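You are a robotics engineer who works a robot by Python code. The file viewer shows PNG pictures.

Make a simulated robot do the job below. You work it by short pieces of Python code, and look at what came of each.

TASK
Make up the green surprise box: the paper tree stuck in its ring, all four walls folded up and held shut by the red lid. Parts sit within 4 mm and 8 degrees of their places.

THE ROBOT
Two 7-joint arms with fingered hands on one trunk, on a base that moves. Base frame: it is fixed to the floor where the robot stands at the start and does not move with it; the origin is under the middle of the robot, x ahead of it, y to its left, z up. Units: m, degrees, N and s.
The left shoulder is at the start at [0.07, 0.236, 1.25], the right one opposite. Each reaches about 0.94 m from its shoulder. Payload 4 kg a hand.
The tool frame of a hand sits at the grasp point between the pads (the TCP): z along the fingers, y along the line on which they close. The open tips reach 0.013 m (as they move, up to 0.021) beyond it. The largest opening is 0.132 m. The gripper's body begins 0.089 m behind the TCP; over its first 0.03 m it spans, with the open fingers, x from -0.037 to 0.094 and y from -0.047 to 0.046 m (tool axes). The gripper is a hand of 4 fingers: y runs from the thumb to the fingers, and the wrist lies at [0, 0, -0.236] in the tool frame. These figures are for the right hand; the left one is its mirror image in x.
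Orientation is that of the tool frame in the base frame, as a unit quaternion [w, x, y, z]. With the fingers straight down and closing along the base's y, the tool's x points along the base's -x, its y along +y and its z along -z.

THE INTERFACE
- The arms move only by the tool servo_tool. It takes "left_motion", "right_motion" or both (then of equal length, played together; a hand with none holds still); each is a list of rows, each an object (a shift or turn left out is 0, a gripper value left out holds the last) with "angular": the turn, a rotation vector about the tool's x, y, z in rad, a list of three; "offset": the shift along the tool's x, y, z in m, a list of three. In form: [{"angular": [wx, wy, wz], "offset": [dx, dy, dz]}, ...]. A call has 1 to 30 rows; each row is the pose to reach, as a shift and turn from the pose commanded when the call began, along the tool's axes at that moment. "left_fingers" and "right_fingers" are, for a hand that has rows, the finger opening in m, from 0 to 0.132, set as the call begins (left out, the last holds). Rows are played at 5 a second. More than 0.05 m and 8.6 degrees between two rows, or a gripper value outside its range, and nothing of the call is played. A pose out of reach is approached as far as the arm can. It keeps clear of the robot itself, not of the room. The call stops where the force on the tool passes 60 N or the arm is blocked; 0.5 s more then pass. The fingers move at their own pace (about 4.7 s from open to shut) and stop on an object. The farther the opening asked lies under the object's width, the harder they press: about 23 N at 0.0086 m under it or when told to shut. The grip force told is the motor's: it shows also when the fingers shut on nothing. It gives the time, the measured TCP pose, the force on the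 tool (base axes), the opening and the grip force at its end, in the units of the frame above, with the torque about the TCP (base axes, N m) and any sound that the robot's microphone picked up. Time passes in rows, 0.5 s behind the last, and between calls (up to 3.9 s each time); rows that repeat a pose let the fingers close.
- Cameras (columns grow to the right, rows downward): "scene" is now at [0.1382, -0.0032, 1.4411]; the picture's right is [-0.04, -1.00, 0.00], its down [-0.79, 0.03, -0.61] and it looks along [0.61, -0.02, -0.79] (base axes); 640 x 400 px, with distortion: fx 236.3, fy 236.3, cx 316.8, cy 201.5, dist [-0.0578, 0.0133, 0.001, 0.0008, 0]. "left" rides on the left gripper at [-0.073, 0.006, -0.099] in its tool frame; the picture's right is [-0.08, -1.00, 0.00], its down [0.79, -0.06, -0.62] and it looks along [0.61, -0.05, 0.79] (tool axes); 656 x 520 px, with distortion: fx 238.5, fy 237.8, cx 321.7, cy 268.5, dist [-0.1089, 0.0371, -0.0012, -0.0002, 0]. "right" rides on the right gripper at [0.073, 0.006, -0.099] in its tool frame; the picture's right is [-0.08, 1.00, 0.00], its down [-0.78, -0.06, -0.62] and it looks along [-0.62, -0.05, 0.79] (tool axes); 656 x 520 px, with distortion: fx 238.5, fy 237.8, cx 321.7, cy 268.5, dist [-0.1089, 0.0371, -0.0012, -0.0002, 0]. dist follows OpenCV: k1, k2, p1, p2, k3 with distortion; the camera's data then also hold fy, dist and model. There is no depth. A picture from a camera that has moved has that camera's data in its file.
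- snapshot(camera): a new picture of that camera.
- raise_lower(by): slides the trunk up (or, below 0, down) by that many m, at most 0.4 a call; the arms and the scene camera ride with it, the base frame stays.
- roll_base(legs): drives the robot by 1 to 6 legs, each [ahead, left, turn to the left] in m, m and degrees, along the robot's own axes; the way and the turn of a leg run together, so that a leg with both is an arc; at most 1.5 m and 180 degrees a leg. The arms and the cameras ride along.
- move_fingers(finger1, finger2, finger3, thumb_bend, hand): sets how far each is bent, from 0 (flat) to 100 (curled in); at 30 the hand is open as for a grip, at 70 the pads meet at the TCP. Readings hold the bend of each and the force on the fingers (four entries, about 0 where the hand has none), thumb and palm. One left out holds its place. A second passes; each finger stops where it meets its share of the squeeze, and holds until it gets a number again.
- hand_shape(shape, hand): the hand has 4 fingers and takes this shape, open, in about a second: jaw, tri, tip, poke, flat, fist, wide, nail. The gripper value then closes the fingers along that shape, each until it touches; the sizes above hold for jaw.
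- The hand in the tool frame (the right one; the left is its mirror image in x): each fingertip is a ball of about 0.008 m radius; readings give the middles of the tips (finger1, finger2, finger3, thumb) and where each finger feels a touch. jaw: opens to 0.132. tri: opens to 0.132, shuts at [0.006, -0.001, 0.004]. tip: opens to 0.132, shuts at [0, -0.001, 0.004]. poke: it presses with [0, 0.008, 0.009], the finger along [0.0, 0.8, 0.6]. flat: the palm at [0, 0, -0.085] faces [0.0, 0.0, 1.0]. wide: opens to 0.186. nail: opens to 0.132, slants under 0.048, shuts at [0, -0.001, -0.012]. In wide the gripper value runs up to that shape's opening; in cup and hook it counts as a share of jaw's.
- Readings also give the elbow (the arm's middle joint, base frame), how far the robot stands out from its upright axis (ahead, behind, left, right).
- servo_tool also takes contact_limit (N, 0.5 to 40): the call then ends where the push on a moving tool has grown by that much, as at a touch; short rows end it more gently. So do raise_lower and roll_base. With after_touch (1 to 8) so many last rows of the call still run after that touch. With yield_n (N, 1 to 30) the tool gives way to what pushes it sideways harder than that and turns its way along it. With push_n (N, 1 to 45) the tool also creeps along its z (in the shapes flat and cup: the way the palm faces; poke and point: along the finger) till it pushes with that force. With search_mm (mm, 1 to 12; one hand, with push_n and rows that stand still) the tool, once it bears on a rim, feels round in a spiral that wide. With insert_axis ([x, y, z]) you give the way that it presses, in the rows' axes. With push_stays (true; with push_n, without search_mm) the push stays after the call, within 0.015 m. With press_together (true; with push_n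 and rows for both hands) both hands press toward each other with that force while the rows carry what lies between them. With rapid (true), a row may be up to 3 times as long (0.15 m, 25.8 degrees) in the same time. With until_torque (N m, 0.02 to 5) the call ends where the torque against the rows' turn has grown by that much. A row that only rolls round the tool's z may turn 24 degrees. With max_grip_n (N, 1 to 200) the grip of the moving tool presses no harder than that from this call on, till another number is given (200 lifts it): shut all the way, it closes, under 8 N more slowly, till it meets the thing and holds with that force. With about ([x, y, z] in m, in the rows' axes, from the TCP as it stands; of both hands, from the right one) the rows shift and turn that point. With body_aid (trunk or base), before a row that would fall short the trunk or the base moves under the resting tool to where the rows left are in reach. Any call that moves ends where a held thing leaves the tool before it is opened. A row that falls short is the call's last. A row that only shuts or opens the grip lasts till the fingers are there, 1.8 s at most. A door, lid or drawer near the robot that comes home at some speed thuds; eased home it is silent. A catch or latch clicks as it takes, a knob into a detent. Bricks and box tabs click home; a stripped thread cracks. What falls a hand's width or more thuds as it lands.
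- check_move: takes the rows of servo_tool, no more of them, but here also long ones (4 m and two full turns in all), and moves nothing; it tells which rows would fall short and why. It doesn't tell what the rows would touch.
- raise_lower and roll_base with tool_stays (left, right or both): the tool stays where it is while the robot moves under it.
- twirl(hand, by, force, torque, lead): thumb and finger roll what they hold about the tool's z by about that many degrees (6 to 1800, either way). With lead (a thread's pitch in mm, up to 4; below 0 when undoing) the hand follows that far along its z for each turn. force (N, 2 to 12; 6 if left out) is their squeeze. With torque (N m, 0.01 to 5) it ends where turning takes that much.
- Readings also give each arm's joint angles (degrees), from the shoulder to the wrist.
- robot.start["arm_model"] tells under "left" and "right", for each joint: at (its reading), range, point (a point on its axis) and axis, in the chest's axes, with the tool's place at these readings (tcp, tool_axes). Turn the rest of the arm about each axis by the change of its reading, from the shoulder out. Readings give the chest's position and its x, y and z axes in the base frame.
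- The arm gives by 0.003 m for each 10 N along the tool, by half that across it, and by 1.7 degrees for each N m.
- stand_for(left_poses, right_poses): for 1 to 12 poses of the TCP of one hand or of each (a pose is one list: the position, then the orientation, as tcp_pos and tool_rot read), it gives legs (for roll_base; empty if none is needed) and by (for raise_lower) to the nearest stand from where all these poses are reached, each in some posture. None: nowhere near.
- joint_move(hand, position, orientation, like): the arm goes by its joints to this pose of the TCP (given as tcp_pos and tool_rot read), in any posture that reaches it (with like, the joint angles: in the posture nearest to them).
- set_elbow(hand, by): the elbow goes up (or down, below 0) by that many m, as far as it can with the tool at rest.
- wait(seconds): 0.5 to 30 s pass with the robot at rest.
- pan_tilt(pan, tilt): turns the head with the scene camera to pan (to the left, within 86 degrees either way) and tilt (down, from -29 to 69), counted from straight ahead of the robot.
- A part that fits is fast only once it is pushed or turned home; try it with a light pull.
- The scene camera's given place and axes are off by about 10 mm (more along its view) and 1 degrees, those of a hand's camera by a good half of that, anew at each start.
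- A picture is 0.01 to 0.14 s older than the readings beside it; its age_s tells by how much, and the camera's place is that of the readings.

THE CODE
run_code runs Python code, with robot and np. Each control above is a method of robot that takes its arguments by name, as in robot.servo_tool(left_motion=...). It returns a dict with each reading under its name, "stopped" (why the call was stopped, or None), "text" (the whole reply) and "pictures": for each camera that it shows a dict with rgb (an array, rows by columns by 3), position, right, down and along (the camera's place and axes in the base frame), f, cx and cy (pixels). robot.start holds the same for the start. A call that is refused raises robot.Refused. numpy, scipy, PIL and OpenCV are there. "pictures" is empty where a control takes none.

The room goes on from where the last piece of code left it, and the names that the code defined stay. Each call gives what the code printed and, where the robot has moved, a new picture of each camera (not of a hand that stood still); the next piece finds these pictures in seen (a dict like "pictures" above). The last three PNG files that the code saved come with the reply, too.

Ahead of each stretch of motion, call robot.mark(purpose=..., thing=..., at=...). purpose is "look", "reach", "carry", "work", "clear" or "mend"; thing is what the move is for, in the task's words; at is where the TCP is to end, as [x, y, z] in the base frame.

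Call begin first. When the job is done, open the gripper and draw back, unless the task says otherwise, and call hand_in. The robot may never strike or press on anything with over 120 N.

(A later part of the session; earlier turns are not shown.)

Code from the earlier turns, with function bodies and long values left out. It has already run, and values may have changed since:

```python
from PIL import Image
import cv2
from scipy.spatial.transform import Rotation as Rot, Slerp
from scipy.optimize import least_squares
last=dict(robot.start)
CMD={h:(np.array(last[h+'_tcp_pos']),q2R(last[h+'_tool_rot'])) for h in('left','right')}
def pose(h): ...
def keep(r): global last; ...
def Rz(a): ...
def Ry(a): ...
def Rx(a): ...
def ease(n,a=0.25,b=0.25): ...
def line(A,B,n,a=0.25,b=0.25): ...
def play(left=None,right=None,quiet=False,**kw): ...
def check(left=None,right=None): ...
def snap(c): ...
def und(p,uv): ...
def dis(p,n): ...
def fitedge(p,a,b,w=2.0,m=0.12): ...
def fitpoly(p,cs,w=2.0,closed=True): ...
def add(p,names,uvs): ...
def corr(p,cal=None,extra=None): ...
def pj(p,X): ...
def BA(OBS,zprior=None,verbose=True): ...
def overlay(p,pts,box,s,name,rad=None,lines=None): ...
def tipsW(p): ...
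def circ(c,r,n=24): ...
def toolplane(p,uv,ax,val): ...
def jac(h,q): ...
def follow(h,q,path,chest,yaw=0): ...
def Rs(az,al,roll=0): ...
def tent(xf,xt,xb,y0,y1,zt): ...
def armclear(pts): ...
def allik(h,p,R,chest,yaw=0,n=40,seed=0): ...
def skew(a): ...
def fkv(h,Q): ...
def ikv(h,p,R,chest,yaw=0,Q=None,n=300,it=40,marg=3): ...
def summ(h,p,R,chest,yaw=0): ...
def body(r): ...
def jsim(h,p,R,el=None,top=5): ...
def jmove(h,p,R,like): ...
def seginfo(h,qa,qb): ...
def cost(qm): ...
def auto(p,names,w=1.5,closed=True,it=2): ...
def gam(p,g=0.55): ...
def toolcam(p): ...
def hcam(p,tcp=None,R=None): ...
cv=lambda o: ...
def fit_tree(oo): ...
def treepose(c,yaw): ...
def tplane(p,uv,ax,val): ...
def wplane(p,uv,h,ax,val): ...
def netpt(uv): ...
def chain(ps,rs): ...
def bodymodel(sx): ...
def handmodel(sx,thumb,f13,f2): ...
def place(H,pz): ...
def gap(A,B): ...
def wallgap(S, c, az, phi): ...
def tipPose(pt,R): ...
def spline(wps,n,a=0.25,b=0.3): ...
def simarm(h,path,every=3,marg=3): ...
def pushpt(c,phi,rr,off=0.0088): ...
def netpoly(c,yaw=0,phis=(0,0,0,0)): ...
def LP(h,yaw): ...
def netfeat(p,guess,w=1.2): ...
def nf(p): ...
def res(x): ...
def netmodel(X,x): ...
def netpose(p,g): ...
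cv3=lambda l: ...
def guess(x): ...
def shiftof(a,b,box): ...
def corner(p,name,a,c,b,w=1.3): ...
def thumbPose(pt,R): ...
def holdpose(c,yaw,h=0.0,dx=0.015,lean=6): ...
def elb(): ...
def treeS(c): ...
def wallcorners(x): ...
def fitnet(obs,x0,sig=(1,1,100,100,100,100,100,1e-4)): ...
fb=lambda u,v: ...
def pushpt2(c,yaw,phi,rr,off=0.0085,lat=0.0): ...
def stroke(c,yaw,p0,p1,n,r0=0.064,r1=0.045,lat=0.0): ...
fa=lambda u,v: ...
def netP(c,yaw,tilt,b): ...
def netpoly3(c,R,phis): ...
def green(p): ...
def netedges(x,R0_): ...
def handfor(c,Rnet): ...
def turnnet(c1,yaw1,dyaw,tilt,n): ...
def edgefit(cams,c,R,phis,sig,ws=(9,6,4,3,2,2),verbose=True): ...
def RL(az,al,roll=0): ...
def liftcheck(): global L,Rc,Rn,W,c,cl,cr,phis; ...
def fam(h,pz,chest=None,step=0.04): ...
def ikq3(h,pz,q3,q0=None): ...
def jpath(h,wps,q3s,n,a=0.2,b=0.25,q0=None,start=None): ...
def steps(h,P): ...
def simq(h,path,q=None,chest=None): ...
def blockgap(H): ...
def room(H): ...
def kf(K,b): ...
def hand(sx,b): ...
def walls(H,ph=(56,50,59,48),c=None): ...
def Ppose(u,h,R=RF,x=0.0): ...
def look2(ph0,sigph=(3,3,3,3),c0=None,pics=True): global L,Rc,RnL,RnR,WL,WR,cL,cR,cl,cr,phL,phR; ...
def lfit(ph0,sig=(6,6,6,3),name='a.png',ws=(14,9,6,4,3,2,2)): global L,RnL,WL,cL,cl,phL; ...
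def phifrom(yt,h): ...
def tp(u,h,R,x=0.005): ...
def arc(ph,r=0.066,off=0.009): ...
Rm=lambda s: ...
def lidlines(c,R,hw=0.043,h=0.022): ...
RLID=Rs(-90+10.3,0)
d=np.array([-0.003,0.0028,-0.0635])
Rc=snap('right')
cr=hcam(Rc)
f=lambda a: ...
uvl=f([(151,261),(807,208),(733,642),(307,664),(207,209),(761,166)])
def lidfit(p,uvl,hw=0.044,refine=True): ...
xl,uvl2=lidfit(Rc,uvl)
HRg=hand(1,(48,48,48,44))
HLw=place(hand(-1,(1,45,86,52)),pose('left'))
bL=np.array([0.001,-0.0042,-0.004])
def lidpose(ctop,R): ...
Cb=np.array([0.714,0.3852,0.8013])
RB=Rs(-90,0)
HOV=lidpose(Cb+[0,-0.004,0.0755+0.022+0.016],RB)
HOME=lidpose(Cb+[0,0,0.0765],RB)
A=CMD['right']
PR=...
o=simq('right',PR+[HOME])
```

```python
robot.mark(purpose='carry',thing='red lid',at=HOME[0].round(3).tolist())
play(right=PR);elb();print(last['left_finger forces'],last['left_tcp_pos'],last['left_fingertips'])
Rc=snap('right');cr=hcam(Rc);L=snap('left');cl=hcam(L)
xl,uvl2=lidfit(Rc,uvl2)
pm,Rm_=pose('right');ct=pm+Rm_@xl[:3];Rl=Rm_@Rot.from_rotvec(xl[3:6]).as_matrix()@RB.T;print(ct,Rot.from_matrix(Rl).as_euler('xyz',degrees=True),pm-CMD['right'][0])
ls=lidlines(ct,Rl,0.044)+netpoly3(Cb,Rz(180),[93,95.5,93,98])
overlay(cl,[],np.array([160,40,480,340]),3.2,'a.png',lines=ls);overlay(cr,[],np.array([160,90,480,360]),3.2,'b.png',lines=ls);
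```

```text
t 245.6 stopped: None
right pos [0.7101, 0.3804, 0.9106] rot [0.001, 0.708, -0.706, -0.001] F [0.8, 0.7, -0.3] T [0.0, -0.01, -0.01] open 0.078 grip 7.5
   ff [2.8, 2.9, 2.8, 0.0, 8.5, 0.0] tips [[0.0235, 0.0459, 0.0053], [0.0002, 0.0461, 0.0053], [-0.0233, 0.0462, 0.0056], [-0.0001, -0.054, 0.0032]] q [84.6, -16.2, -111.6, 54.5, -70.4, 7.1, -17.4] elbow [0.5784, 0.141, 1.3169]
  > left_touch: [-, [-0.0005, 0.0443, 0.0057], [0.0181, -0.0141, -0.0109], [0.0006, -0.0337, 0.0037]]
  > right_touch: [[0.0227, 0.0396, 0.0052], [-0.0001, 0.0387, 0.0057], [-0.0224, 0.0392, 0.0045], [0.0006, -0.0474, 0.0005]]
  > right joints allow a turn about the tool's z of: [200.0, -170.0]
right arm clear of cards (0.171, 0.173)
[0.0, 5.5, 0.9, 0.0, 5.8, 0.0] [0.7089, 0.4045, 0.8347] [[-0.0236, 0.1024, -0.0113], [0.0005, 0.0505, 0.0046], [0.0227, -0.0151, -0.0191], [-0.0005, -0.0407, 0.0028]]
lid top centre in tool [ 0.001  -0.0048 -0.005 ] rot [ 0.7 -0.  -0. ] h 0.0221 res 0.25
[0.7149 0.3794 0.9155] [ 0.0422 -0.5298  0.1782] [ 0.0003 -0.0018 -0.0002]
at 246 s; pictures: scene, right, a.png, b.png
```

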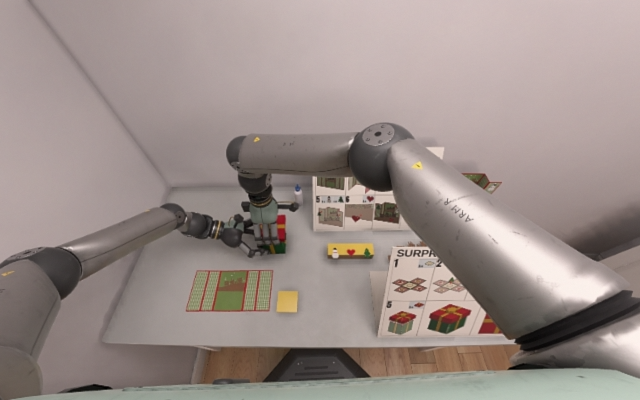

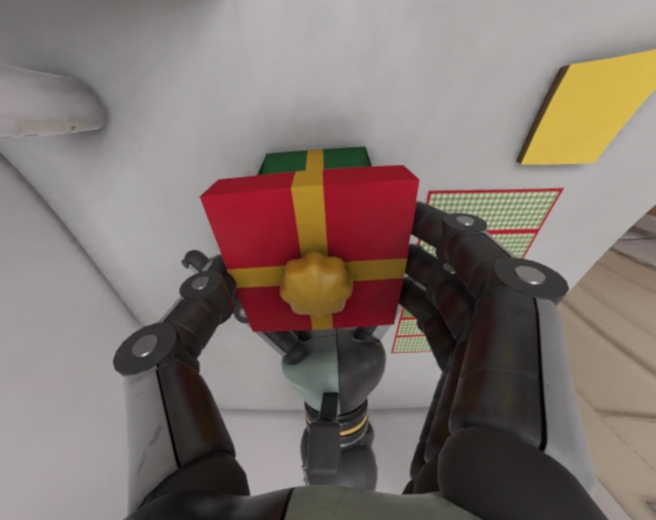

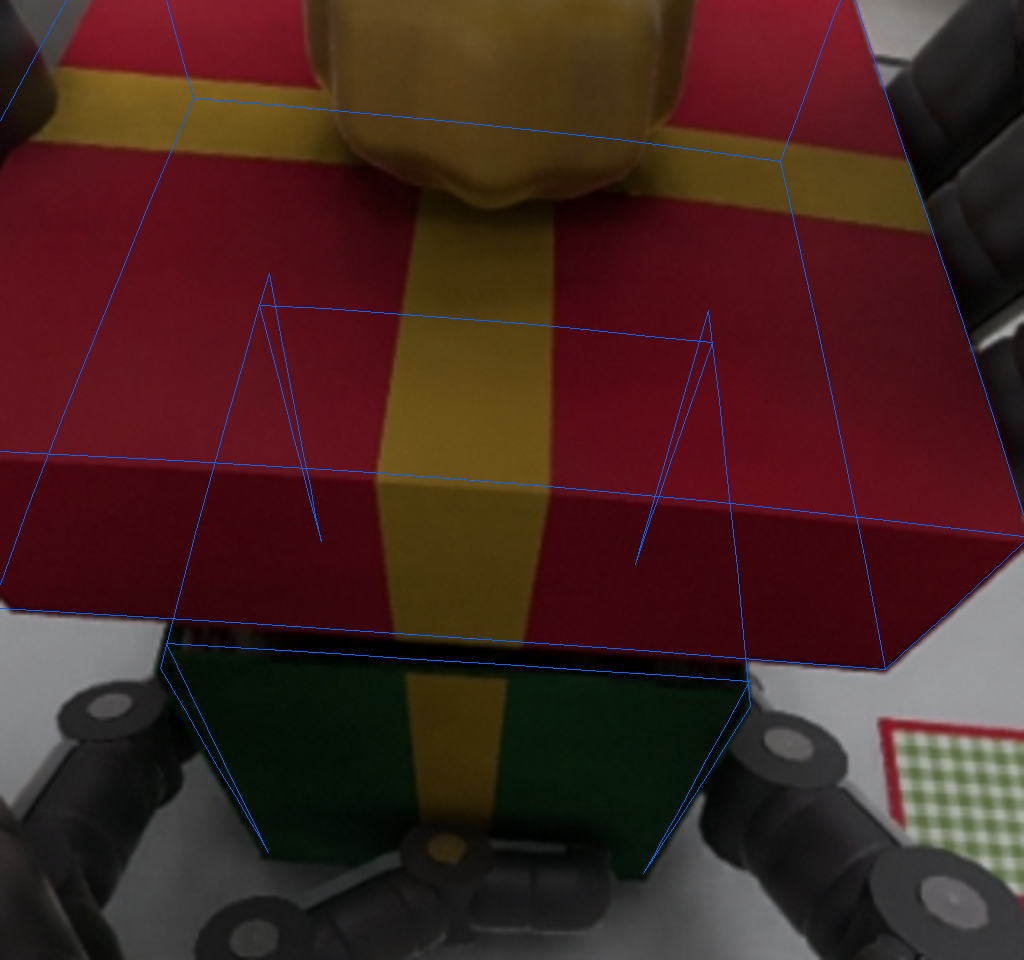

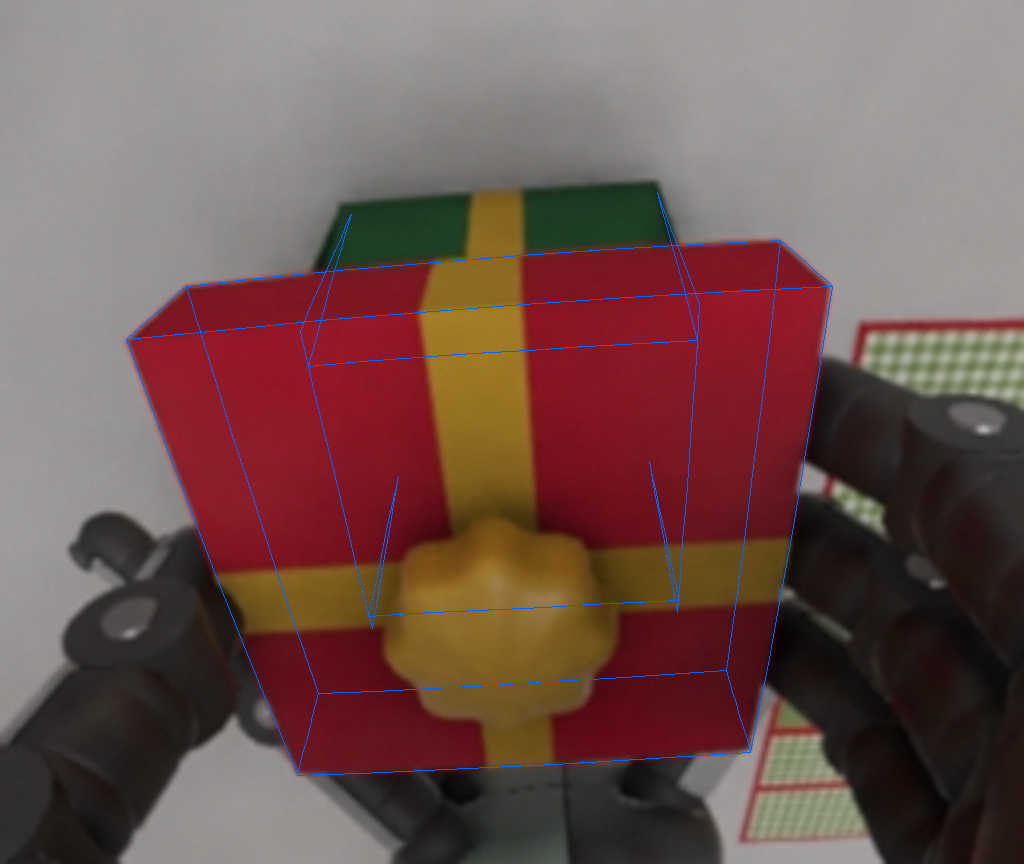

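```python
A=CMD['right'];RB2=Ry(0.3)@RB
PR=[(A[0]+np.array([-0.0003,0.005,0])*min(1,s/0.4)+[0,0,-0.0285*s],RB2) for s in ease(7,0.2,0.3)]
play(right=PR,contact_limit=3);print(last['left_finger forces'],last['left_wrist_force'])
Rc=snap('right');cr=hcam(Rc);L=snap('left');cl=hcam(L)
xl,uvl2=lidfit(Rc,uvl2)
pm,Rm_=pose('right');ct=pm+Rm_@xl[:3];Rl=Rm_@Rot.from_rotvec(xl[3:6]).as_matrix()@RB.T;print(ct,Rot.from_matrix(Rl).as_euler('xyz',degrees=True),pm-CMD['right'][0])
Cb=np.array([0.7147,0.385,0.801]);ls=lidlines(ct,Rl,0.044)+netpoly3(Cb,Rz(180),[93,95.5,93,98])
overlay(cl,[],np.array([130,40,510,360]),2.8,'a.png',lines=ls);overlay(cr,[],np.array([160,90,480,360]),3.2,'b.png',lines=ls);
```

```text
t 247.4 stopped: None
right pos [0.7082, 0.3862, 0.8817] rot [0.003, 0.709, -0.705, -0.003] F [0.0, 0.1, -0.6] T [-0.03, 0.0, 0.01] open 0.078 grip 8.0
   ff [2.7, 2.9, 2.9, 0.0, 8.6, 0.1] tips [[0.0235, 0.0459, 0.0053], [0.0002, 0.0461, 0.0053], [-0.0233, 0.0462, 0.0056], [-0.0001, -0.054, 0.0032]] q [81.3, -19.2, -114.3, 47.9, -68.5, 8.3, -20.0] elbow [0.5671, 0.1589, 1.2939]
  > left_touch: [-, [-0.0005, 0.0441, 0.005], [0.0183, -0.014, -0.0113], [-0.0001, -0.033, 0.0043]]
  > right_touch: [[0.0233, 0.0396, 0.0043], [-0.0004, 0.0387, 0.0049], [-0.0226, 0.04, 0.0052], [-0.0004, -0.047, 0.0009]]
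  > right joints allow a turn about the tool's z of: [220.0, -170.0]
[0.0, 5.7, 0.7, 0.1, 5.6, 0.0] [0.0, 0.0, 0.6]
lid top centre in tool [ 0.001  -0.0046 -0.0048] rot [1.3 0.  0.1] h 0.0221 res 0.41
[0.7129 0.3853 0.8865] [-0.0023 -0.8547  0.1772] [-0.0013 -0.001  -0.0006]
at 247 s; pictures: scene, right, a.png, b.png
```

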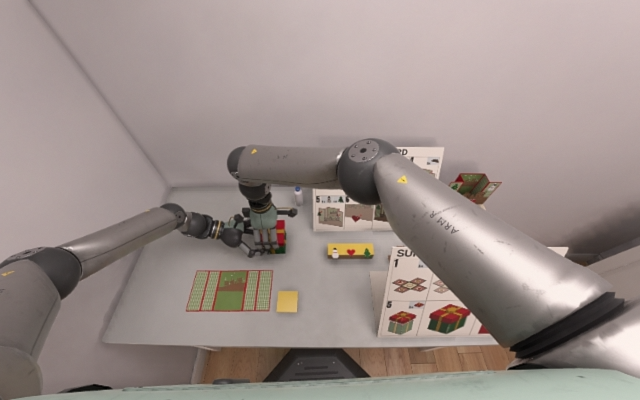

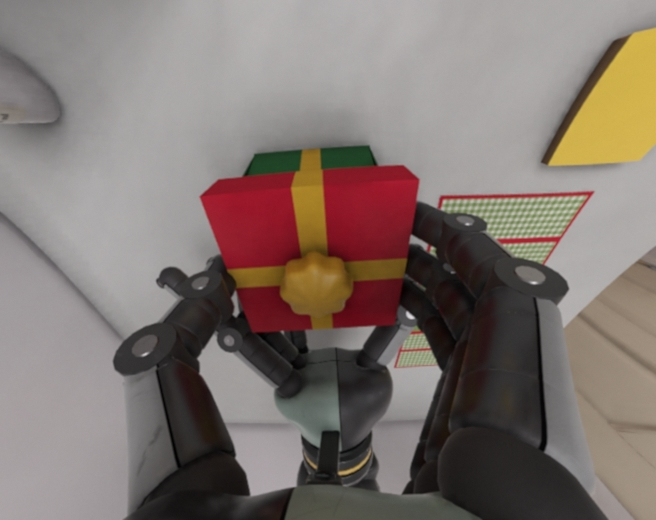

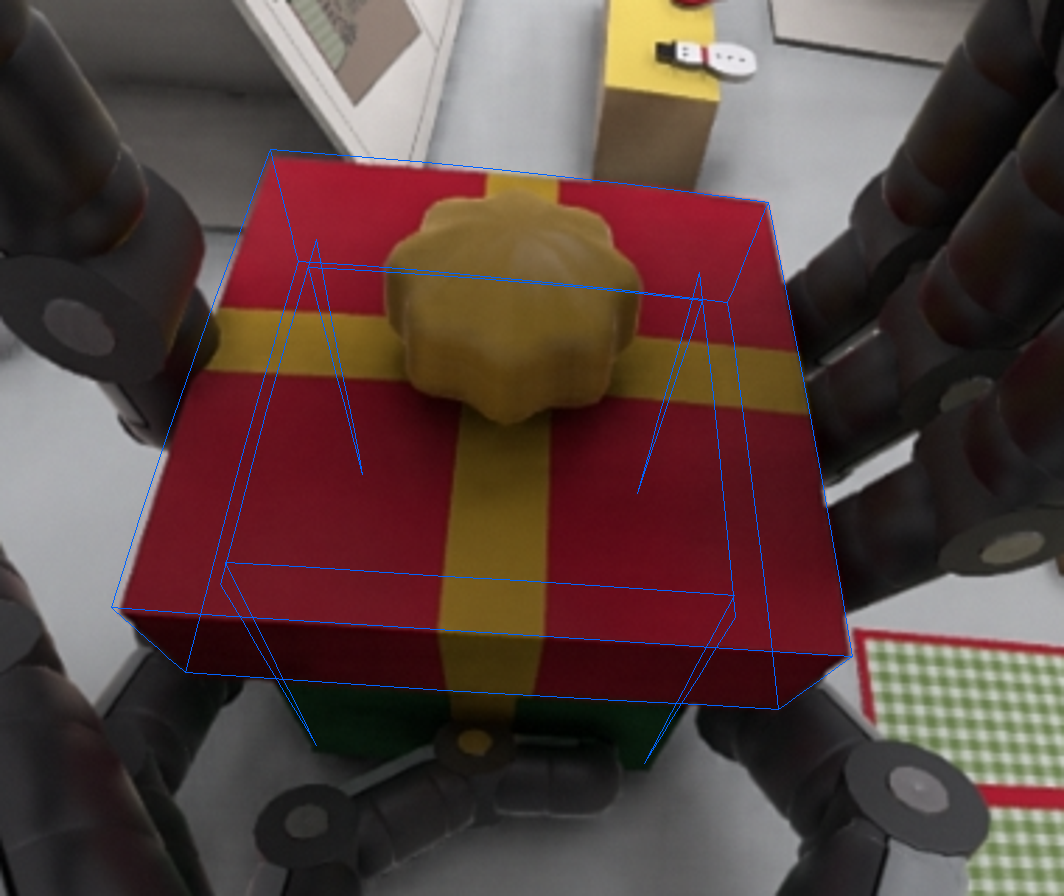

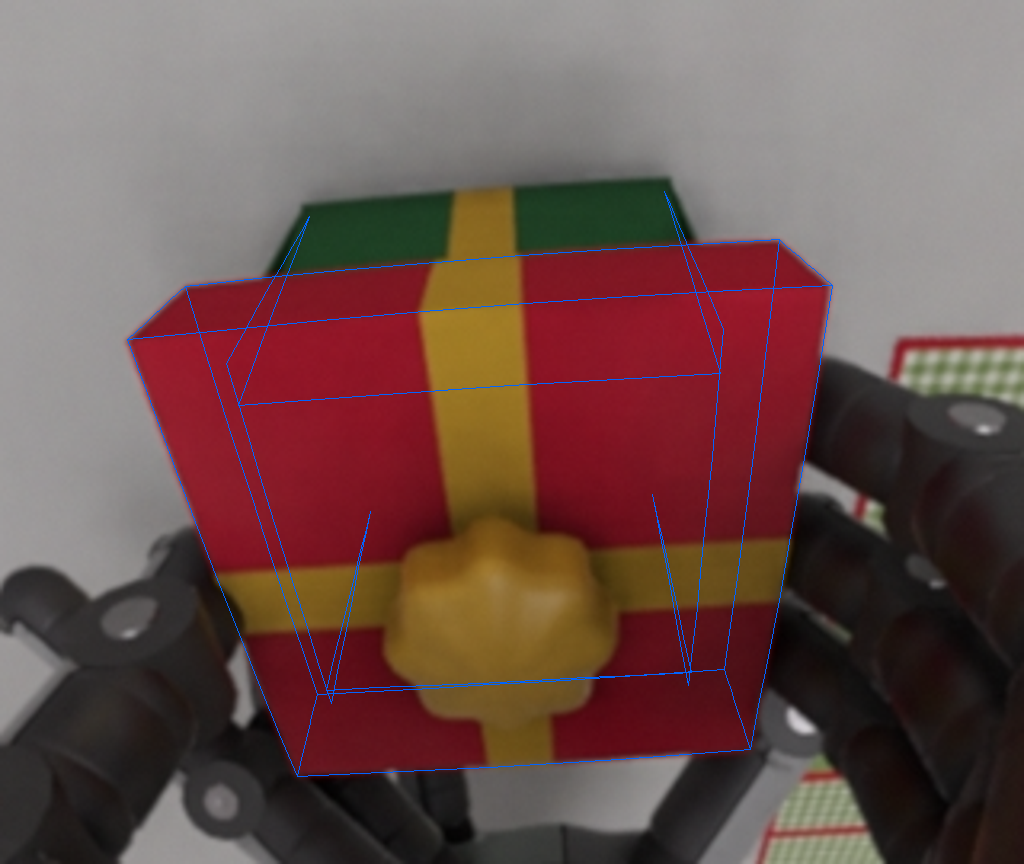

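```python
robot.mark(purpose='clear',thing='walls of the box',at=[0.709,0.455,0.85])
r=keep(robot.move_fingers(finger2=33,thumb_bend=35,hand='left'));print(last['left_bend'],last['left_finger forces'],last['left_fingertips'],r['stopped'])
T=np.array(last['left_fingertips'])
if T[1,1]<0.056 or T[3,1]>-0.047:
    keep(robot.wait(seconds=0.5));print(last['left_bend'],last['left_finger forces'],last['left_fingertips'])
A=CMD['left'];B=CMD['right']
PL=[(A[0]+[0,0.05*s,0.012*s**3],A[1]) for s in ease(7,0.3,0.3)]
PR=[(B[0]+np.array([0.0015,-0.0004,0])*min(1,(i+1)/3)+[0,0,-0.007*max(0,(i-2)/4)],Ry(0.9)@RB) for i in range(7)]
print(max(p[3][1] for q,p in simq('left',PL)))
if max(last['left_finger forces'][1],last['left_finger forces'][4])<1:
    play(left=PL,right=PR)
    Rc=snap('right');cr=hcam(Rc);L=snap('left');cl=hcam(L)
    xl,uvl2=lidfit(Rc,uvl2)
    pm,Rm_=pose('right');ct=pm+Rm_@xl[:3];Rl=Rm_@Rot.from_rotvec(xl[3:6]).as_matrix()@RB.T;print(ct,Rot.from_matrix(Rl).as_euler('xyz',degrees=True),pm-CMD['right'][0])
    ls=lidlines(ct,Rl,0.044)+netpoly3(Cb,Rz(180),[88]*4)
    overlay(cl,[],np.array([170,10,470,290]),3.2,'a.png',lines=ls);overlay(cr,[],np.array([160,90,480,360]),3.2,'b.png',lines=ls)
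```

```text
[1.0, 39.0, 86.0, 45.0] [0.0, 0.0, 0.3, 0.1, 0.0, 0.1] [[-0.0236, 0.1024, -0.0113], [0.0005, 0.0595, 0.0061], [0.0227, -0.0151, -0.0191], [0.0002, -0.0558, 0.004]] None
0.7187697414113603
t 250.5 stopped: None
left pos [0.7084, 0.455, 0.8455] rot [0.358, 0.609, 0.61, -0.358] F [0.1, -0.8, 0.0] T [0.0, 0.01, 0.02] open 0.1601 grip 0.0
   ff [0.0, 0.0, 0.0, 0.1, 0.0, 0.0] tips [[-0.0236, 0.1024, -0.0113], [0.0003, 0.0686, 0.0059], [0.0227, -0.0151, -0.0191], [-0.0007, -0.0715, 0.0029]] q [51.4, 47.3, -85.4, 62.9, -41.7, 47.9, 106.4] elbow [0.4603, 0.7227, 1.198]
right pos [0.7107, 0.3879, 0.8741] rot [0.008, 0.708, -0.706, -0.007] F [0.1, 0.4, 0.0] T [0.0, 0.02, -0.02] open 0.078 grip 8.4
   ff [2.9, 2.8, 2.8, 0.0, 8.5, 0.0] tips [[0.0235, 0.0459, 0.0053], [0.0002, 0.0461, 0.0053], [-0.0233, 0.0462, 0.0056], [-0.0001, -0.054, 0.0032]] q [80.3, -20.3, -115.3, 45.1, -68.1, 9.5, -21.3] elbow [0.5632, 0.1658, 1.2904]
  > right_touch: [[0.0226, 0.0401, 0.0045], [0.0002, 0.0391, 0.0053], [-0.023, 0.039, 0.005], [-0.0001, -0.0474, 0.0015]]
  > left joints allow a turn about the tool's z of: [330.0, -100.0]
  > right joints allow a turn about the tool's z of: [220.0, -160.0]
lid top centre in tool [ 0.001  -0.0048 -0.0048] rot [ 0.6  0.2 -0.1] h 0.022 res 0.3
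[0.7156 0.3869 0.8788] [-0.2845  0.6102  0.2153] [-0.0003  0.0011 -0.0012]
at 250 s; pictures: scene, right, left, a.png, b.png
```

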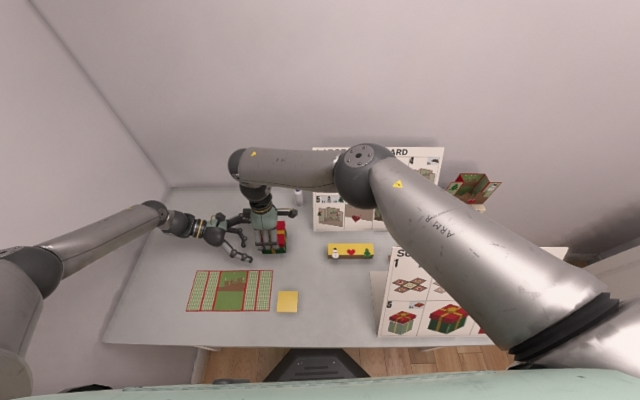

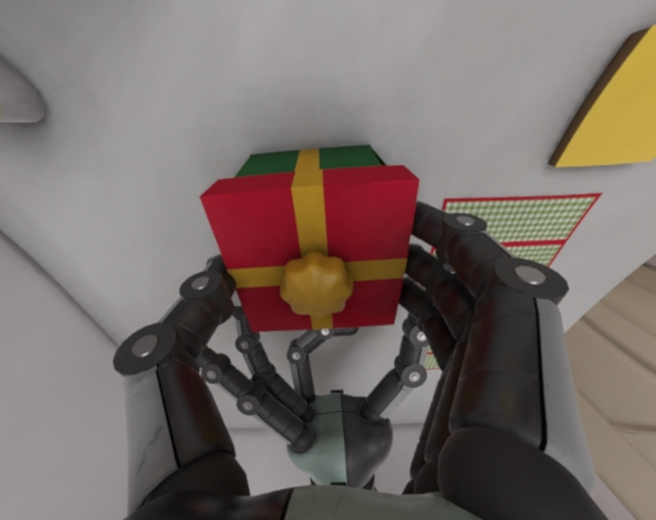

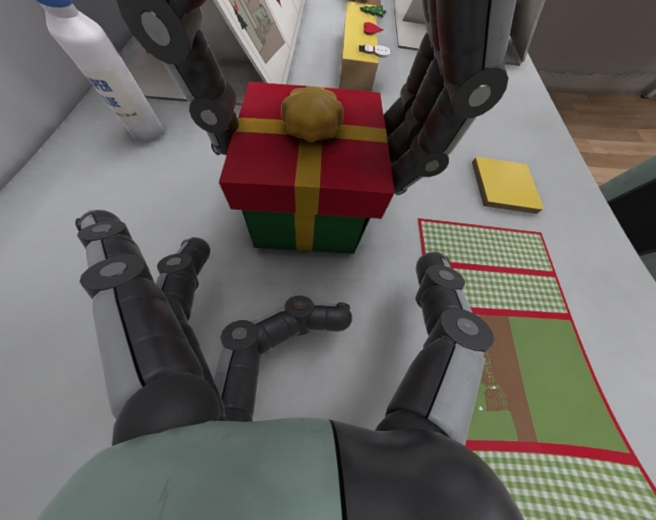

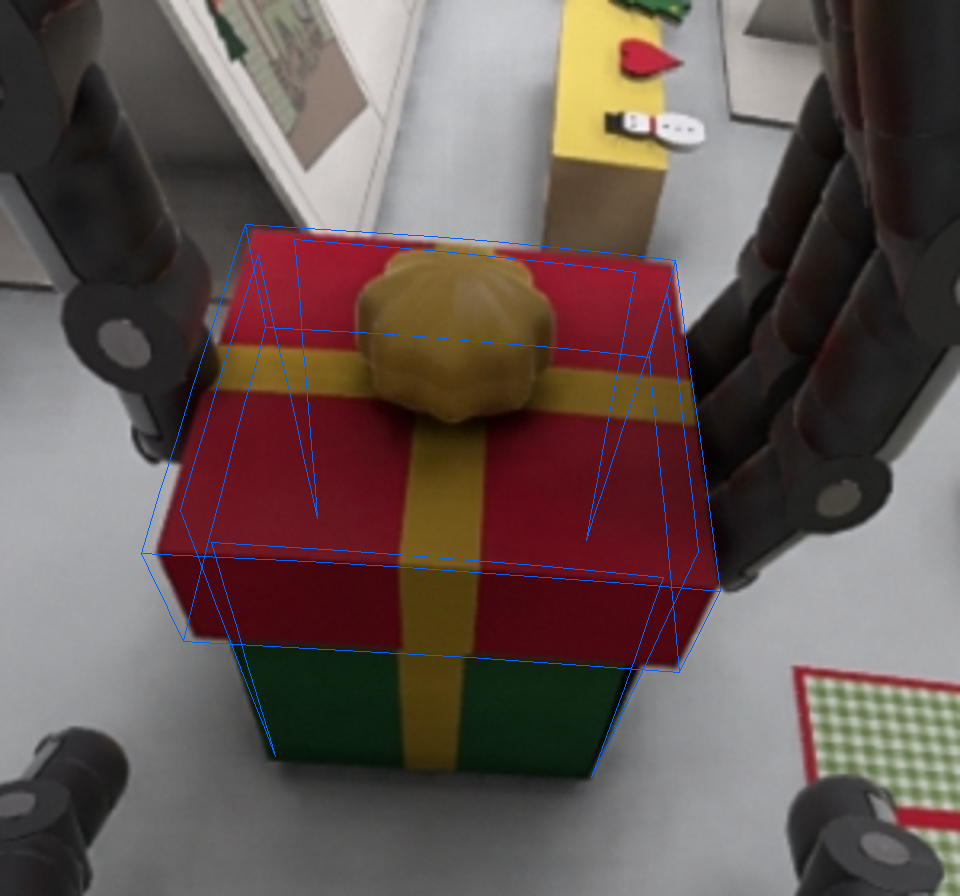

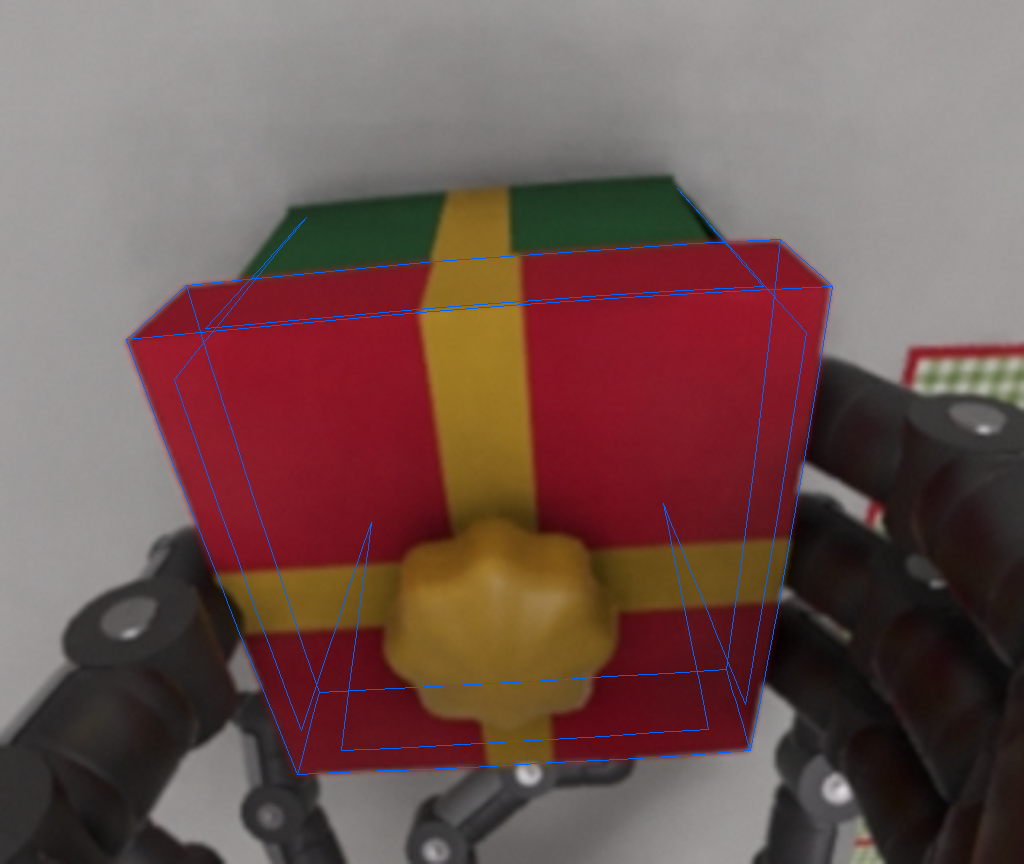

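```python
fl=lambda a:(np.array(a,float)+0.5)/3.2-0.5+[170,10];fr=lambda a:(np.array(a,float)+0.5)/3.2-0.5+[160,90]
def relfit(cl,cr,uvL,boxL,uvR,boxR,ct):
    def model(x):
        hw,hb,H=x[12],x[13],x[14];T=np.array([[hw,-hw,0],[-hw,-hw,0],[-hw,hw,0],[hw,hw,0]]);dz=np.array([0,0,0.022])
        Bx=np.array([[hb,0.04,0],[-hb,0.04,0],[hb,-0.04,0],[-hb,-0.04,0]])@Rz(np.degrees(x[17])).T+[x[15],x[16],-H]
        PLm=np.r_[T,[T[3]-dz,T[2]-dz],Bx[:2]];PRm=np.r_[T,[T[0]-dz,T[1]-dz],Bx[2:]]
        return ct+x[:3]+PLm@Rot.from_rotvec(x[3:6]).as_matrix().T,ct+x[6:9]+PRm@Rot.from_rotvec(x[9:12]).as_matrix().T
    def res(x):
        a,b=model(x);return np.r_[(pj(cl,a)-np.r_[uvL,boxL]).ravel(),(pj(cr,b)-np.r_[uvR,boxR]).ravel(),x[:3]/0.004,x[6:9]/0.002,(x[3:6]-x[9:12])/0.01]
    so=least_squares(res,np.r_[np.zeros(12),0.044,0.04,0.078,0,0,0],x_scale=0.001);x=so.x
    print('lid tilt',np.degrees((x[3:6]+x[9:12])/2).round(1),'hw,hb,H',x[12:15],'box foot from lid axis',x[15:17],'yaw',np.degrees(x[17]).round(1),'res',np.abs(so.fun[:32]).max().round(2));return x
uvL=fl([(250,229),(674,266),(714,586),(157,554),(193,634),(679,665)])
x=relfit(cl,cr,uvL,fl([(268,760),(591,779)]),uvl2,fr([(289,207),(673,176)]),ct)
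```

```text
lid tilt [-0.2  0.7  0.3] hw,hb,H [0.0439 0.0413 0.0823] box foot from lid axis [ 0.0021 -0.0024] yaw 0.0 res 0.93
at 250 s; pictures: none, as the robot has not moved
```

```python
robot.mark(purpose='work',thing='red lid (press home)',at=[0.712,0.385,0.872])
B=CMD['right'];C=(B[0]+[0.0008,-0.0018,-0.0003],Rx(0.2)@Ry(0.3)@RB)
play(right=line(B,C,2),right_fingers=0.07,max_grip_n=14,quiet=True);print(last['right_tcp_pos'],last['right_wrist_force'],last['right_finger forces'],last['right_fingertips'])
def track(p0,p1,uv):
    g=lambda p:cv2.cvtColor(np.ascontiguousarray(p['rgb']),cv2.COLOR_RGB2GRAY)
    o,st,er=cv2.calcOpticalFlowPyrLK(np.ascontiguousarray(p0['rgb']),np.ascontiguousarray(p1['rgb']),np.float32(uv),None,winSize=(13,13),maxLevel=1);return o.astype(float)
TRK=dict(cl=cl,cr=cr,l=np.r_[uvL,fl([(268,760),(591,779)])],r=np.r_[uvl2,fr([(289,207),(673,176)])])
def remeasure():
    global cl,cr,L,Rc
    Rc=snap('right');cr=hcam(Rc);L=snap('left');cl=hcam(L)
    a=track(TRK['cl'],cl,TRK['l']);b=track(TRK['cr'],cr,TRK['r']);print('moved px',(a-TRK['l']).round(1).tolist(),(b-TRK['r']).round(1).tolist())
    pm,Rm_=pose('right');return relfit(cl,cr,a[:6],a[6:],b[:6],b[6:],pm+Rm_@xl[:3])
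x=remeasure()
```

```text
[0.7098, 0.3858, 0.8761] [-0.1, 0.1, -0.4] [5.1, 5.5, 5.1, 0.0, 15.7, 0.1] [[0.0226, 0.0448, 0.0051], [-0.0004, 0.0446, 0.005], [-0.0228, 0.0451, 0.0049], [-0.0005, -0.0535, 0.0046]]
moved px [[0.2, -2.2], [0.3, -1.6], [-0.2, -2.1], [0.6, -3.3], [0.4, -2.8], [0.0, -2.6], [0.3, -0.4], [0.7, -0.4]] [[0.4, -0.0], [0.5, 0.3], [0.3, 0.4], [0.6, 0.1], [0.5, 0.0], [0.5, 0.2], [2.0, 2.0], [1.2, 2.4]]
lid tilt [-0.3  0.4  0.3] hw,hb,H [0.0439 0.0412 0.0823] box foot from lid axis [ 0.0015 -0.0009] yaw 0.1 res 0.96
at 251 s; pictures: scene
```

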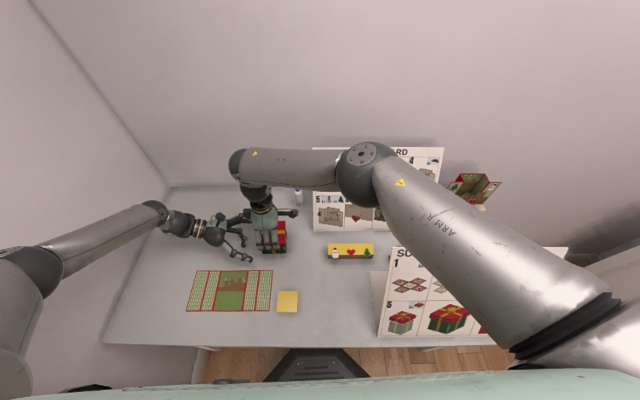

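```python
B=CMD['right'];r=play(right=[B]*10,push_n=12);print([l for l in r['text'].split('\n') if 'sound' in l.lower() or 'click' in l.lower()]);x=remeasure()
```

```text
t 253.5 stopped: None
right pos [0.711, 0.3848, 0.872] rot [0.004, 0.708, -0.706, -0.004] F [-0.8, -0.3, 11.3] T [0.02, 0.0, 0.01] open 0.0768 grip 14.7
   ff [5.7, 5.8, 5.7, 0.0, 16.5, 0.0] tips [[0.0226, 0.0448, 0.0051], [-0.0004, 0.0446, 0.005], [-0.0228, 0.0451, 0.0049], [-0.0005, -0.0535, 0.0046]] q [79.9, -20.1, -115.5, 45.2, -67.6, 8.8, -21.3] elbow [0.5676, 0.164, 1.2876]
  > left_mean force: [-0.08, -0.08, 0.04]
  > right_mean force: [-0.81, -0.9, 10.3]
  > right_touch: [[0.0226, 0.0407, 0.0051], [-0.0005, 0.0399, 0.0053], [-0.0231, 0.0388, 0.0049], [0.0, -0.0466, 0.001]]
  > right joints allow a turn about the tool's z of: [220.0, -160.0]
[]
moved px [[-0.7, 2.0], [-2.6, 2.7], [-4.8, 2.2], [-1.0, -0.0], [-1.3, -0.3], [-3.7, 0.4], [-1.1, 0.1], [-0.8, 0.0]] [[-0.9, 0.8], [1.1, 0.9], [0.7, 1.7], [0.2, 1.6], [-0.5, 0.6], [0.9, 0.7], [1.2, 2.3], [2.5, 2.6]]
lid tilt [-0.1  0.2  0.2] hw,hb,H [0.0443 0.0418 0.0821] box foot from lid axis [ 0.001  -0.0015] yaw 0.2 res 1.07
at 254 s; pictures: scene, right
```

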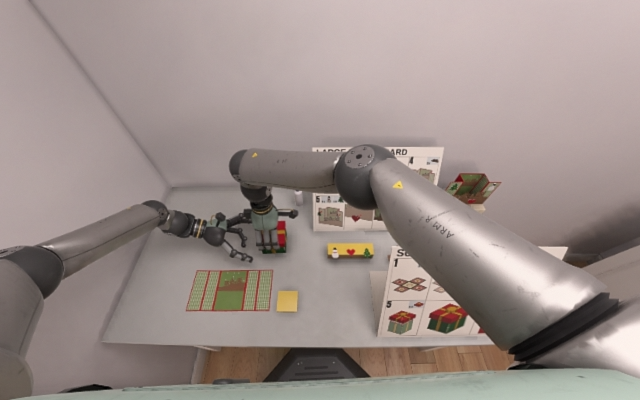

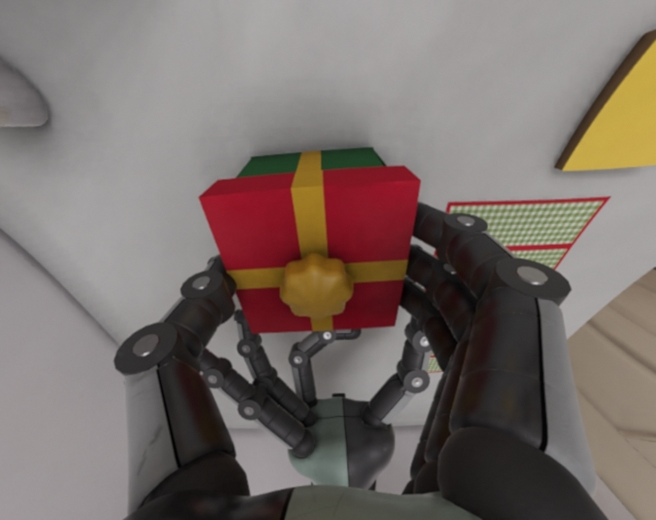

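```python
PRS=dict(cl=cl,cr=cr)
robot.mark(purpose='work',thing='red lid (light pull to check the fit)',at=[0.711,0.385,0.878])
B=CMD['right'];r=play(right=line(B,(B[0]+[0,0,0.009],B[1]),4));x=remeasure()
Image.fromarray(np.hstack([overlay(p,[],np.array([200,60,420,280]),3,None) for p in(PRS['cl'],cl)])).save('a.png')
```

```text
t 254.8 stopped: None
right pos [0.7104, 0.3848, 0.8772] rot [0.006, 0.708, -0.706, -0.004] F [1.0, -0.5, -0.8] T [0.02, 0.03, 0.02] open 0.0769 grip 14.2
   ff [5.5, 5.6, 5.6, 0.1, 16.8, 0.0] tips [[0.0226, 0.0448, 0.0051], [-0.0004, 0.0446, 0.005], [-0.0228, 0.0451, 0.0049], [-0.0005, -0.0535, 0.0046]] q [80.6, -19.7, -114.9, 46.4, -68.2, 8.5, -20.8] elbow [0.5664, 0.1642, 1.2894]
  > right_touch: [[0.0227, 0.0402, 0.0054], [0.0002, 0.0394, 0.0049], [-0.0225, 0.0395, 0.0048], [0.0001, -0.0472, 0.001]]
  > right joints allow a turn about the tool's z of: [220.0, -170.0]
moved px [[-0.4, -4.2], [1.0, -3.2], [-0.1, -3.0], [-1.1, -5.4], [-0.9, -4.1], [0.4, -3.6], [0.3, 0.1], [0.7, -0.0]] [[-0.3, 0.2], [0.4, 0.4], [0.2, 0.7], [1.0, 0.4], [-0.1, 0.1], [0.3, 0.3], [2.7, 1.0], [1.4, 1.9]]
lid tilt [-0.3  0.4  0.2] hw,hb,H [0.0441 0.0416 0.0849] box foot from lid axis [ 0.001  -0.0011] yaw 0.0 res 1.19
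at 255 s; pictures: scene, right, a.png
```

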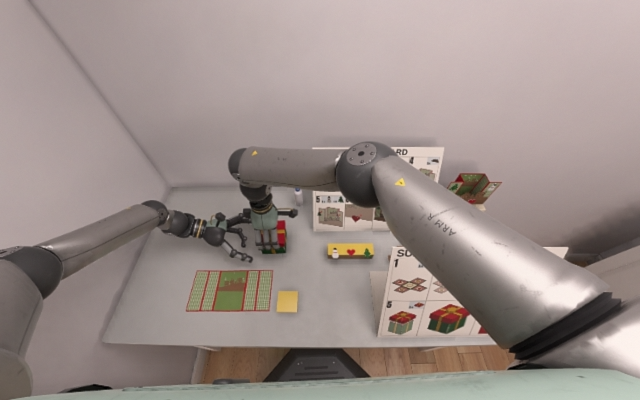

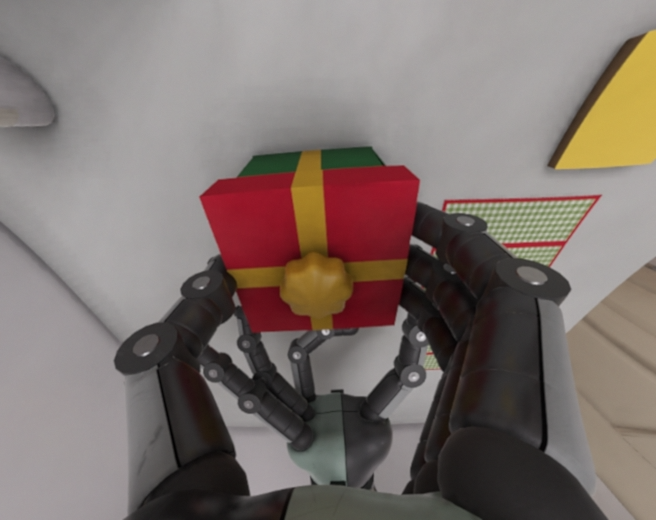

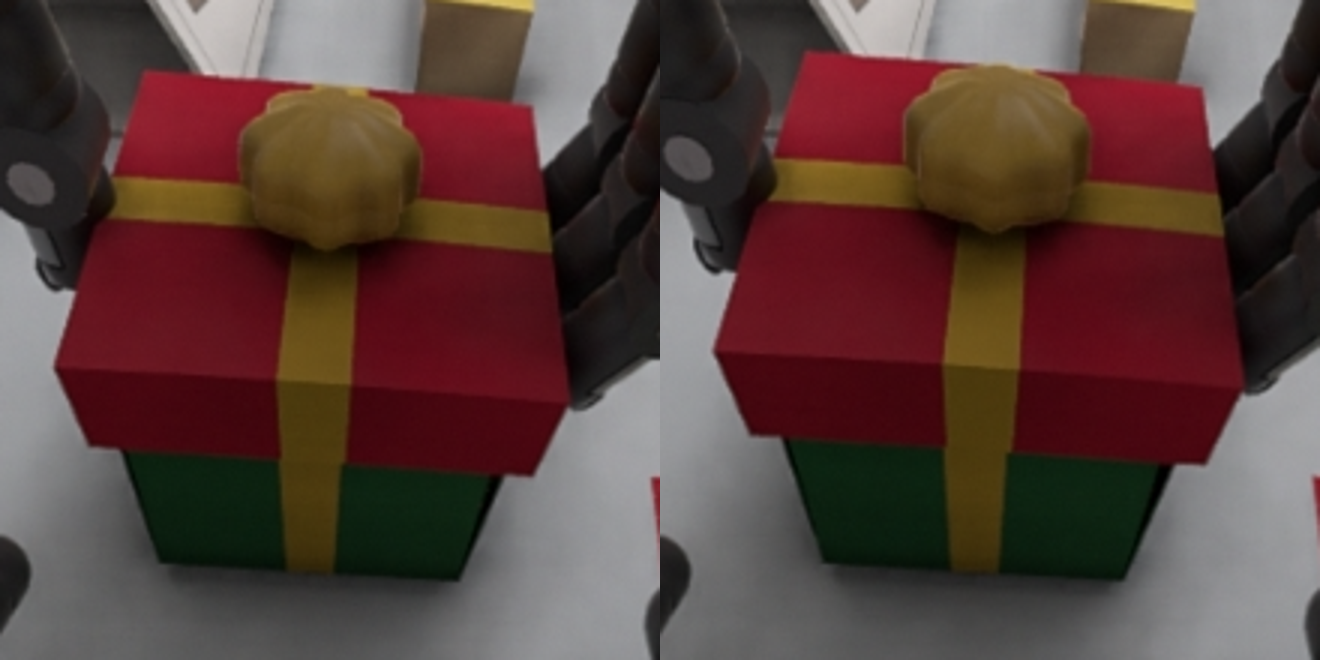

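```python
robot.mark(purpose='work',thing='red lid (press home)',at=[0.711,0.384,0.872])
B=CMD['right'];Rn_=Rx(0.2)@Ry(-0.3)@B[1]
U=(B[0]+[0.0002,-0.0004,0.0105],Rn_);D=(B[0]+[0.0004,-0.0008,-0.002],Rn_)
play(right=line(B,U,3,0.3,0.4)+line(U,D,4,0.3,0.4),quiet=True);print(last['right_tcp_pos'],last['right_wrist_force']);x=remeasure()
if abs(last['right_wrist_force'][2])<4 and np.abs(x[15:17]).max()<0.0025:
    r=play(right=[CMD['right']]*10,push_n=18);x=remeasure()
```

```text
[0.7111, 0.3843, 0.8727] [-0.8, 0.4, -0.7]
moved px [[0.3, -2.1], [-0.0, -0.7], [-0.9, -1.9], [0.0, -5.2], [-0.3, -3.9], [-0.5, -2.9], [-1.0, 0.9], [-0.1, 0.7]] [[-0.4, 0.3], [0.6, 0.4], [0.3, 0.8], [1.0, 0.7], [-0.2, 0.1], [0.4, 0.2], [1.0, 3.6], [1.1, 3.8]]
lid tilt [ 0.1 -0.1  0.3] hw,hb,H [0.0442 0.042  0.0838] box foot from lid axis [ 0.0016 -0.0001] yaw 0.3 res 1.14
t 258.7 stopped: None
right pos [0.7119, 0.3843, 0.8664] rot [-0.001, 0.708, -0.706, -0.003] F [-1.3, -0.4, 15.1] T [0.0, 0.07, -0.01] open 0.0768 grip 13.8
   ff [6.0, 6.1, 6.0, 0.0, 16.8, 0.1] tips [[0.0226, 0.0448, 0.0051], [-0.0004, 0.0446, 0.005], [-0.0228, 0.0451, 0.0049], [-0.0005, -0.0535, 0.0046]] q [79.4, -19.5, -115.4, 45.6, -66.9, 7.9, -21.4] elbow [0.5624, 0.1597, 1.2863]
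  > left_mean force: [0.02, -0.02, -0.24]
  > right_mean force: [-0.6, -0.56, 13.75]
  > right_touch: [[0.0239, 0.0397, 0.005], [0.0003, 0.0393, 0.0059], [-0.0223, 0.0394, 0.0047], [0.0005, -0.0463, -0.0001]]
  > right joints allow a turn about the tool's z of: [230.0, -170.0]
moved px [[-1.4, 1.2], [-3.7, 1.9], [-8.5, 6.0], [-1.7, -1.4], [-1.9, -1.4], [-4.9, -1.0], [-2.0, 0.8], [-1.9, 0.6]] [[-5.9, 5.1], [6.0, 5.0], [2.7, 7.6], [1.1, 7.4], [-3.9, 3.4], [4.2, 2.9], [0.1, 5.6], [4.4, 5.8]]
lid tilt [-0.7 -0.4  0.1] hw,hb,H [0.0454 0.0438 0.0871] box foot from lid axis [0.0007 0.0001] yaw 0.4 res 3.04
at 259 s; pictures: scene, right
```

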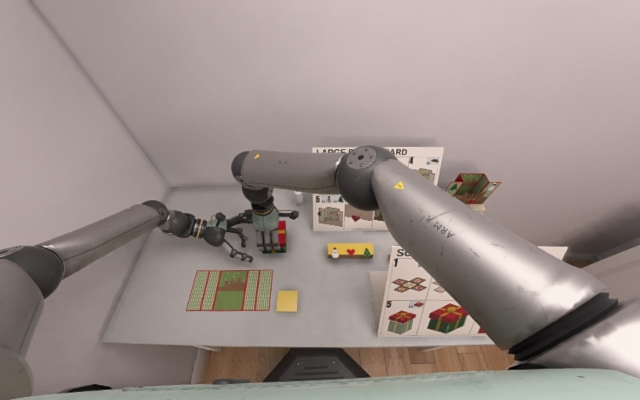

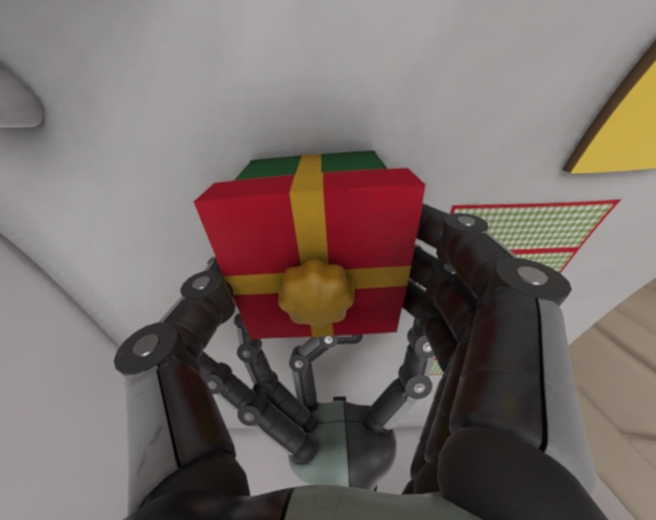

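```python
robot.mark(purpose='clear',thing='red lid',at=[0.68,0.31,0.99])
B=CMD['right'];U=(B[0]+[0,0,0.0033],B[1])
play(right=[U]*4,right_fingers=0.115);x=remeasure()
overlay(cl,[],np.array([170,10,470,290]),3.2,'a.png');
```

```text
t 260.0 stopped: None
right pos [0.7119, 0.3837, 0.8624] rot [0.0, 0.709, -0.706, -0.004] F [0.1, -0.4, 1.1] T [0.04, 0.0, 0.02] open 0.0999 grip 0.0
   ff [0.0, 0.1, 0.0, 0.0, 0.0, 0.0] tips [[0.0225, 0.0601, 0.0048], [0.0, 0.0604, 0.0045], [-0.0232, 0.0605, 0.0048], [0.0002, -0.0651, 0.0037]] q [79.2, -19.3, -115.4, 46.1, -66.8, 7.5, -21.2] elbow [0.5645, 0.1572, 1.2857]
  > left_mean force: [-0.03, 0.13, -0.18]
  > right_mean force: [-0.22, 0.25, 1.16]
  > right joints allow a turn about the tool's z of: [230.0, -170.0]
moved px [[0.3, 0.4], [-1.7, 1.4], [-9.3, -81.4], [0.9, -2.3], [0.2, -2.3], [-2.3, -1.7], [-0.4, 0.4], [-0.0, 0.3]] [[-9.1, 9.6], [9.9, 9.1], [4.1, 13.4], [-0.3, 12.7], [-6.0, 6.4], [7.0, 5.9], [-1.2, 7.3], [5.6, 7.6]]
lid tilt [5.8 7.8 1.3] hw,hb,H [0.0382 0.0337 0.0624] box foot from lid axis [0.0065 0.0013] yaw -2.9 res 38.74
at 260 s; pictures: scene, right, a.png
```

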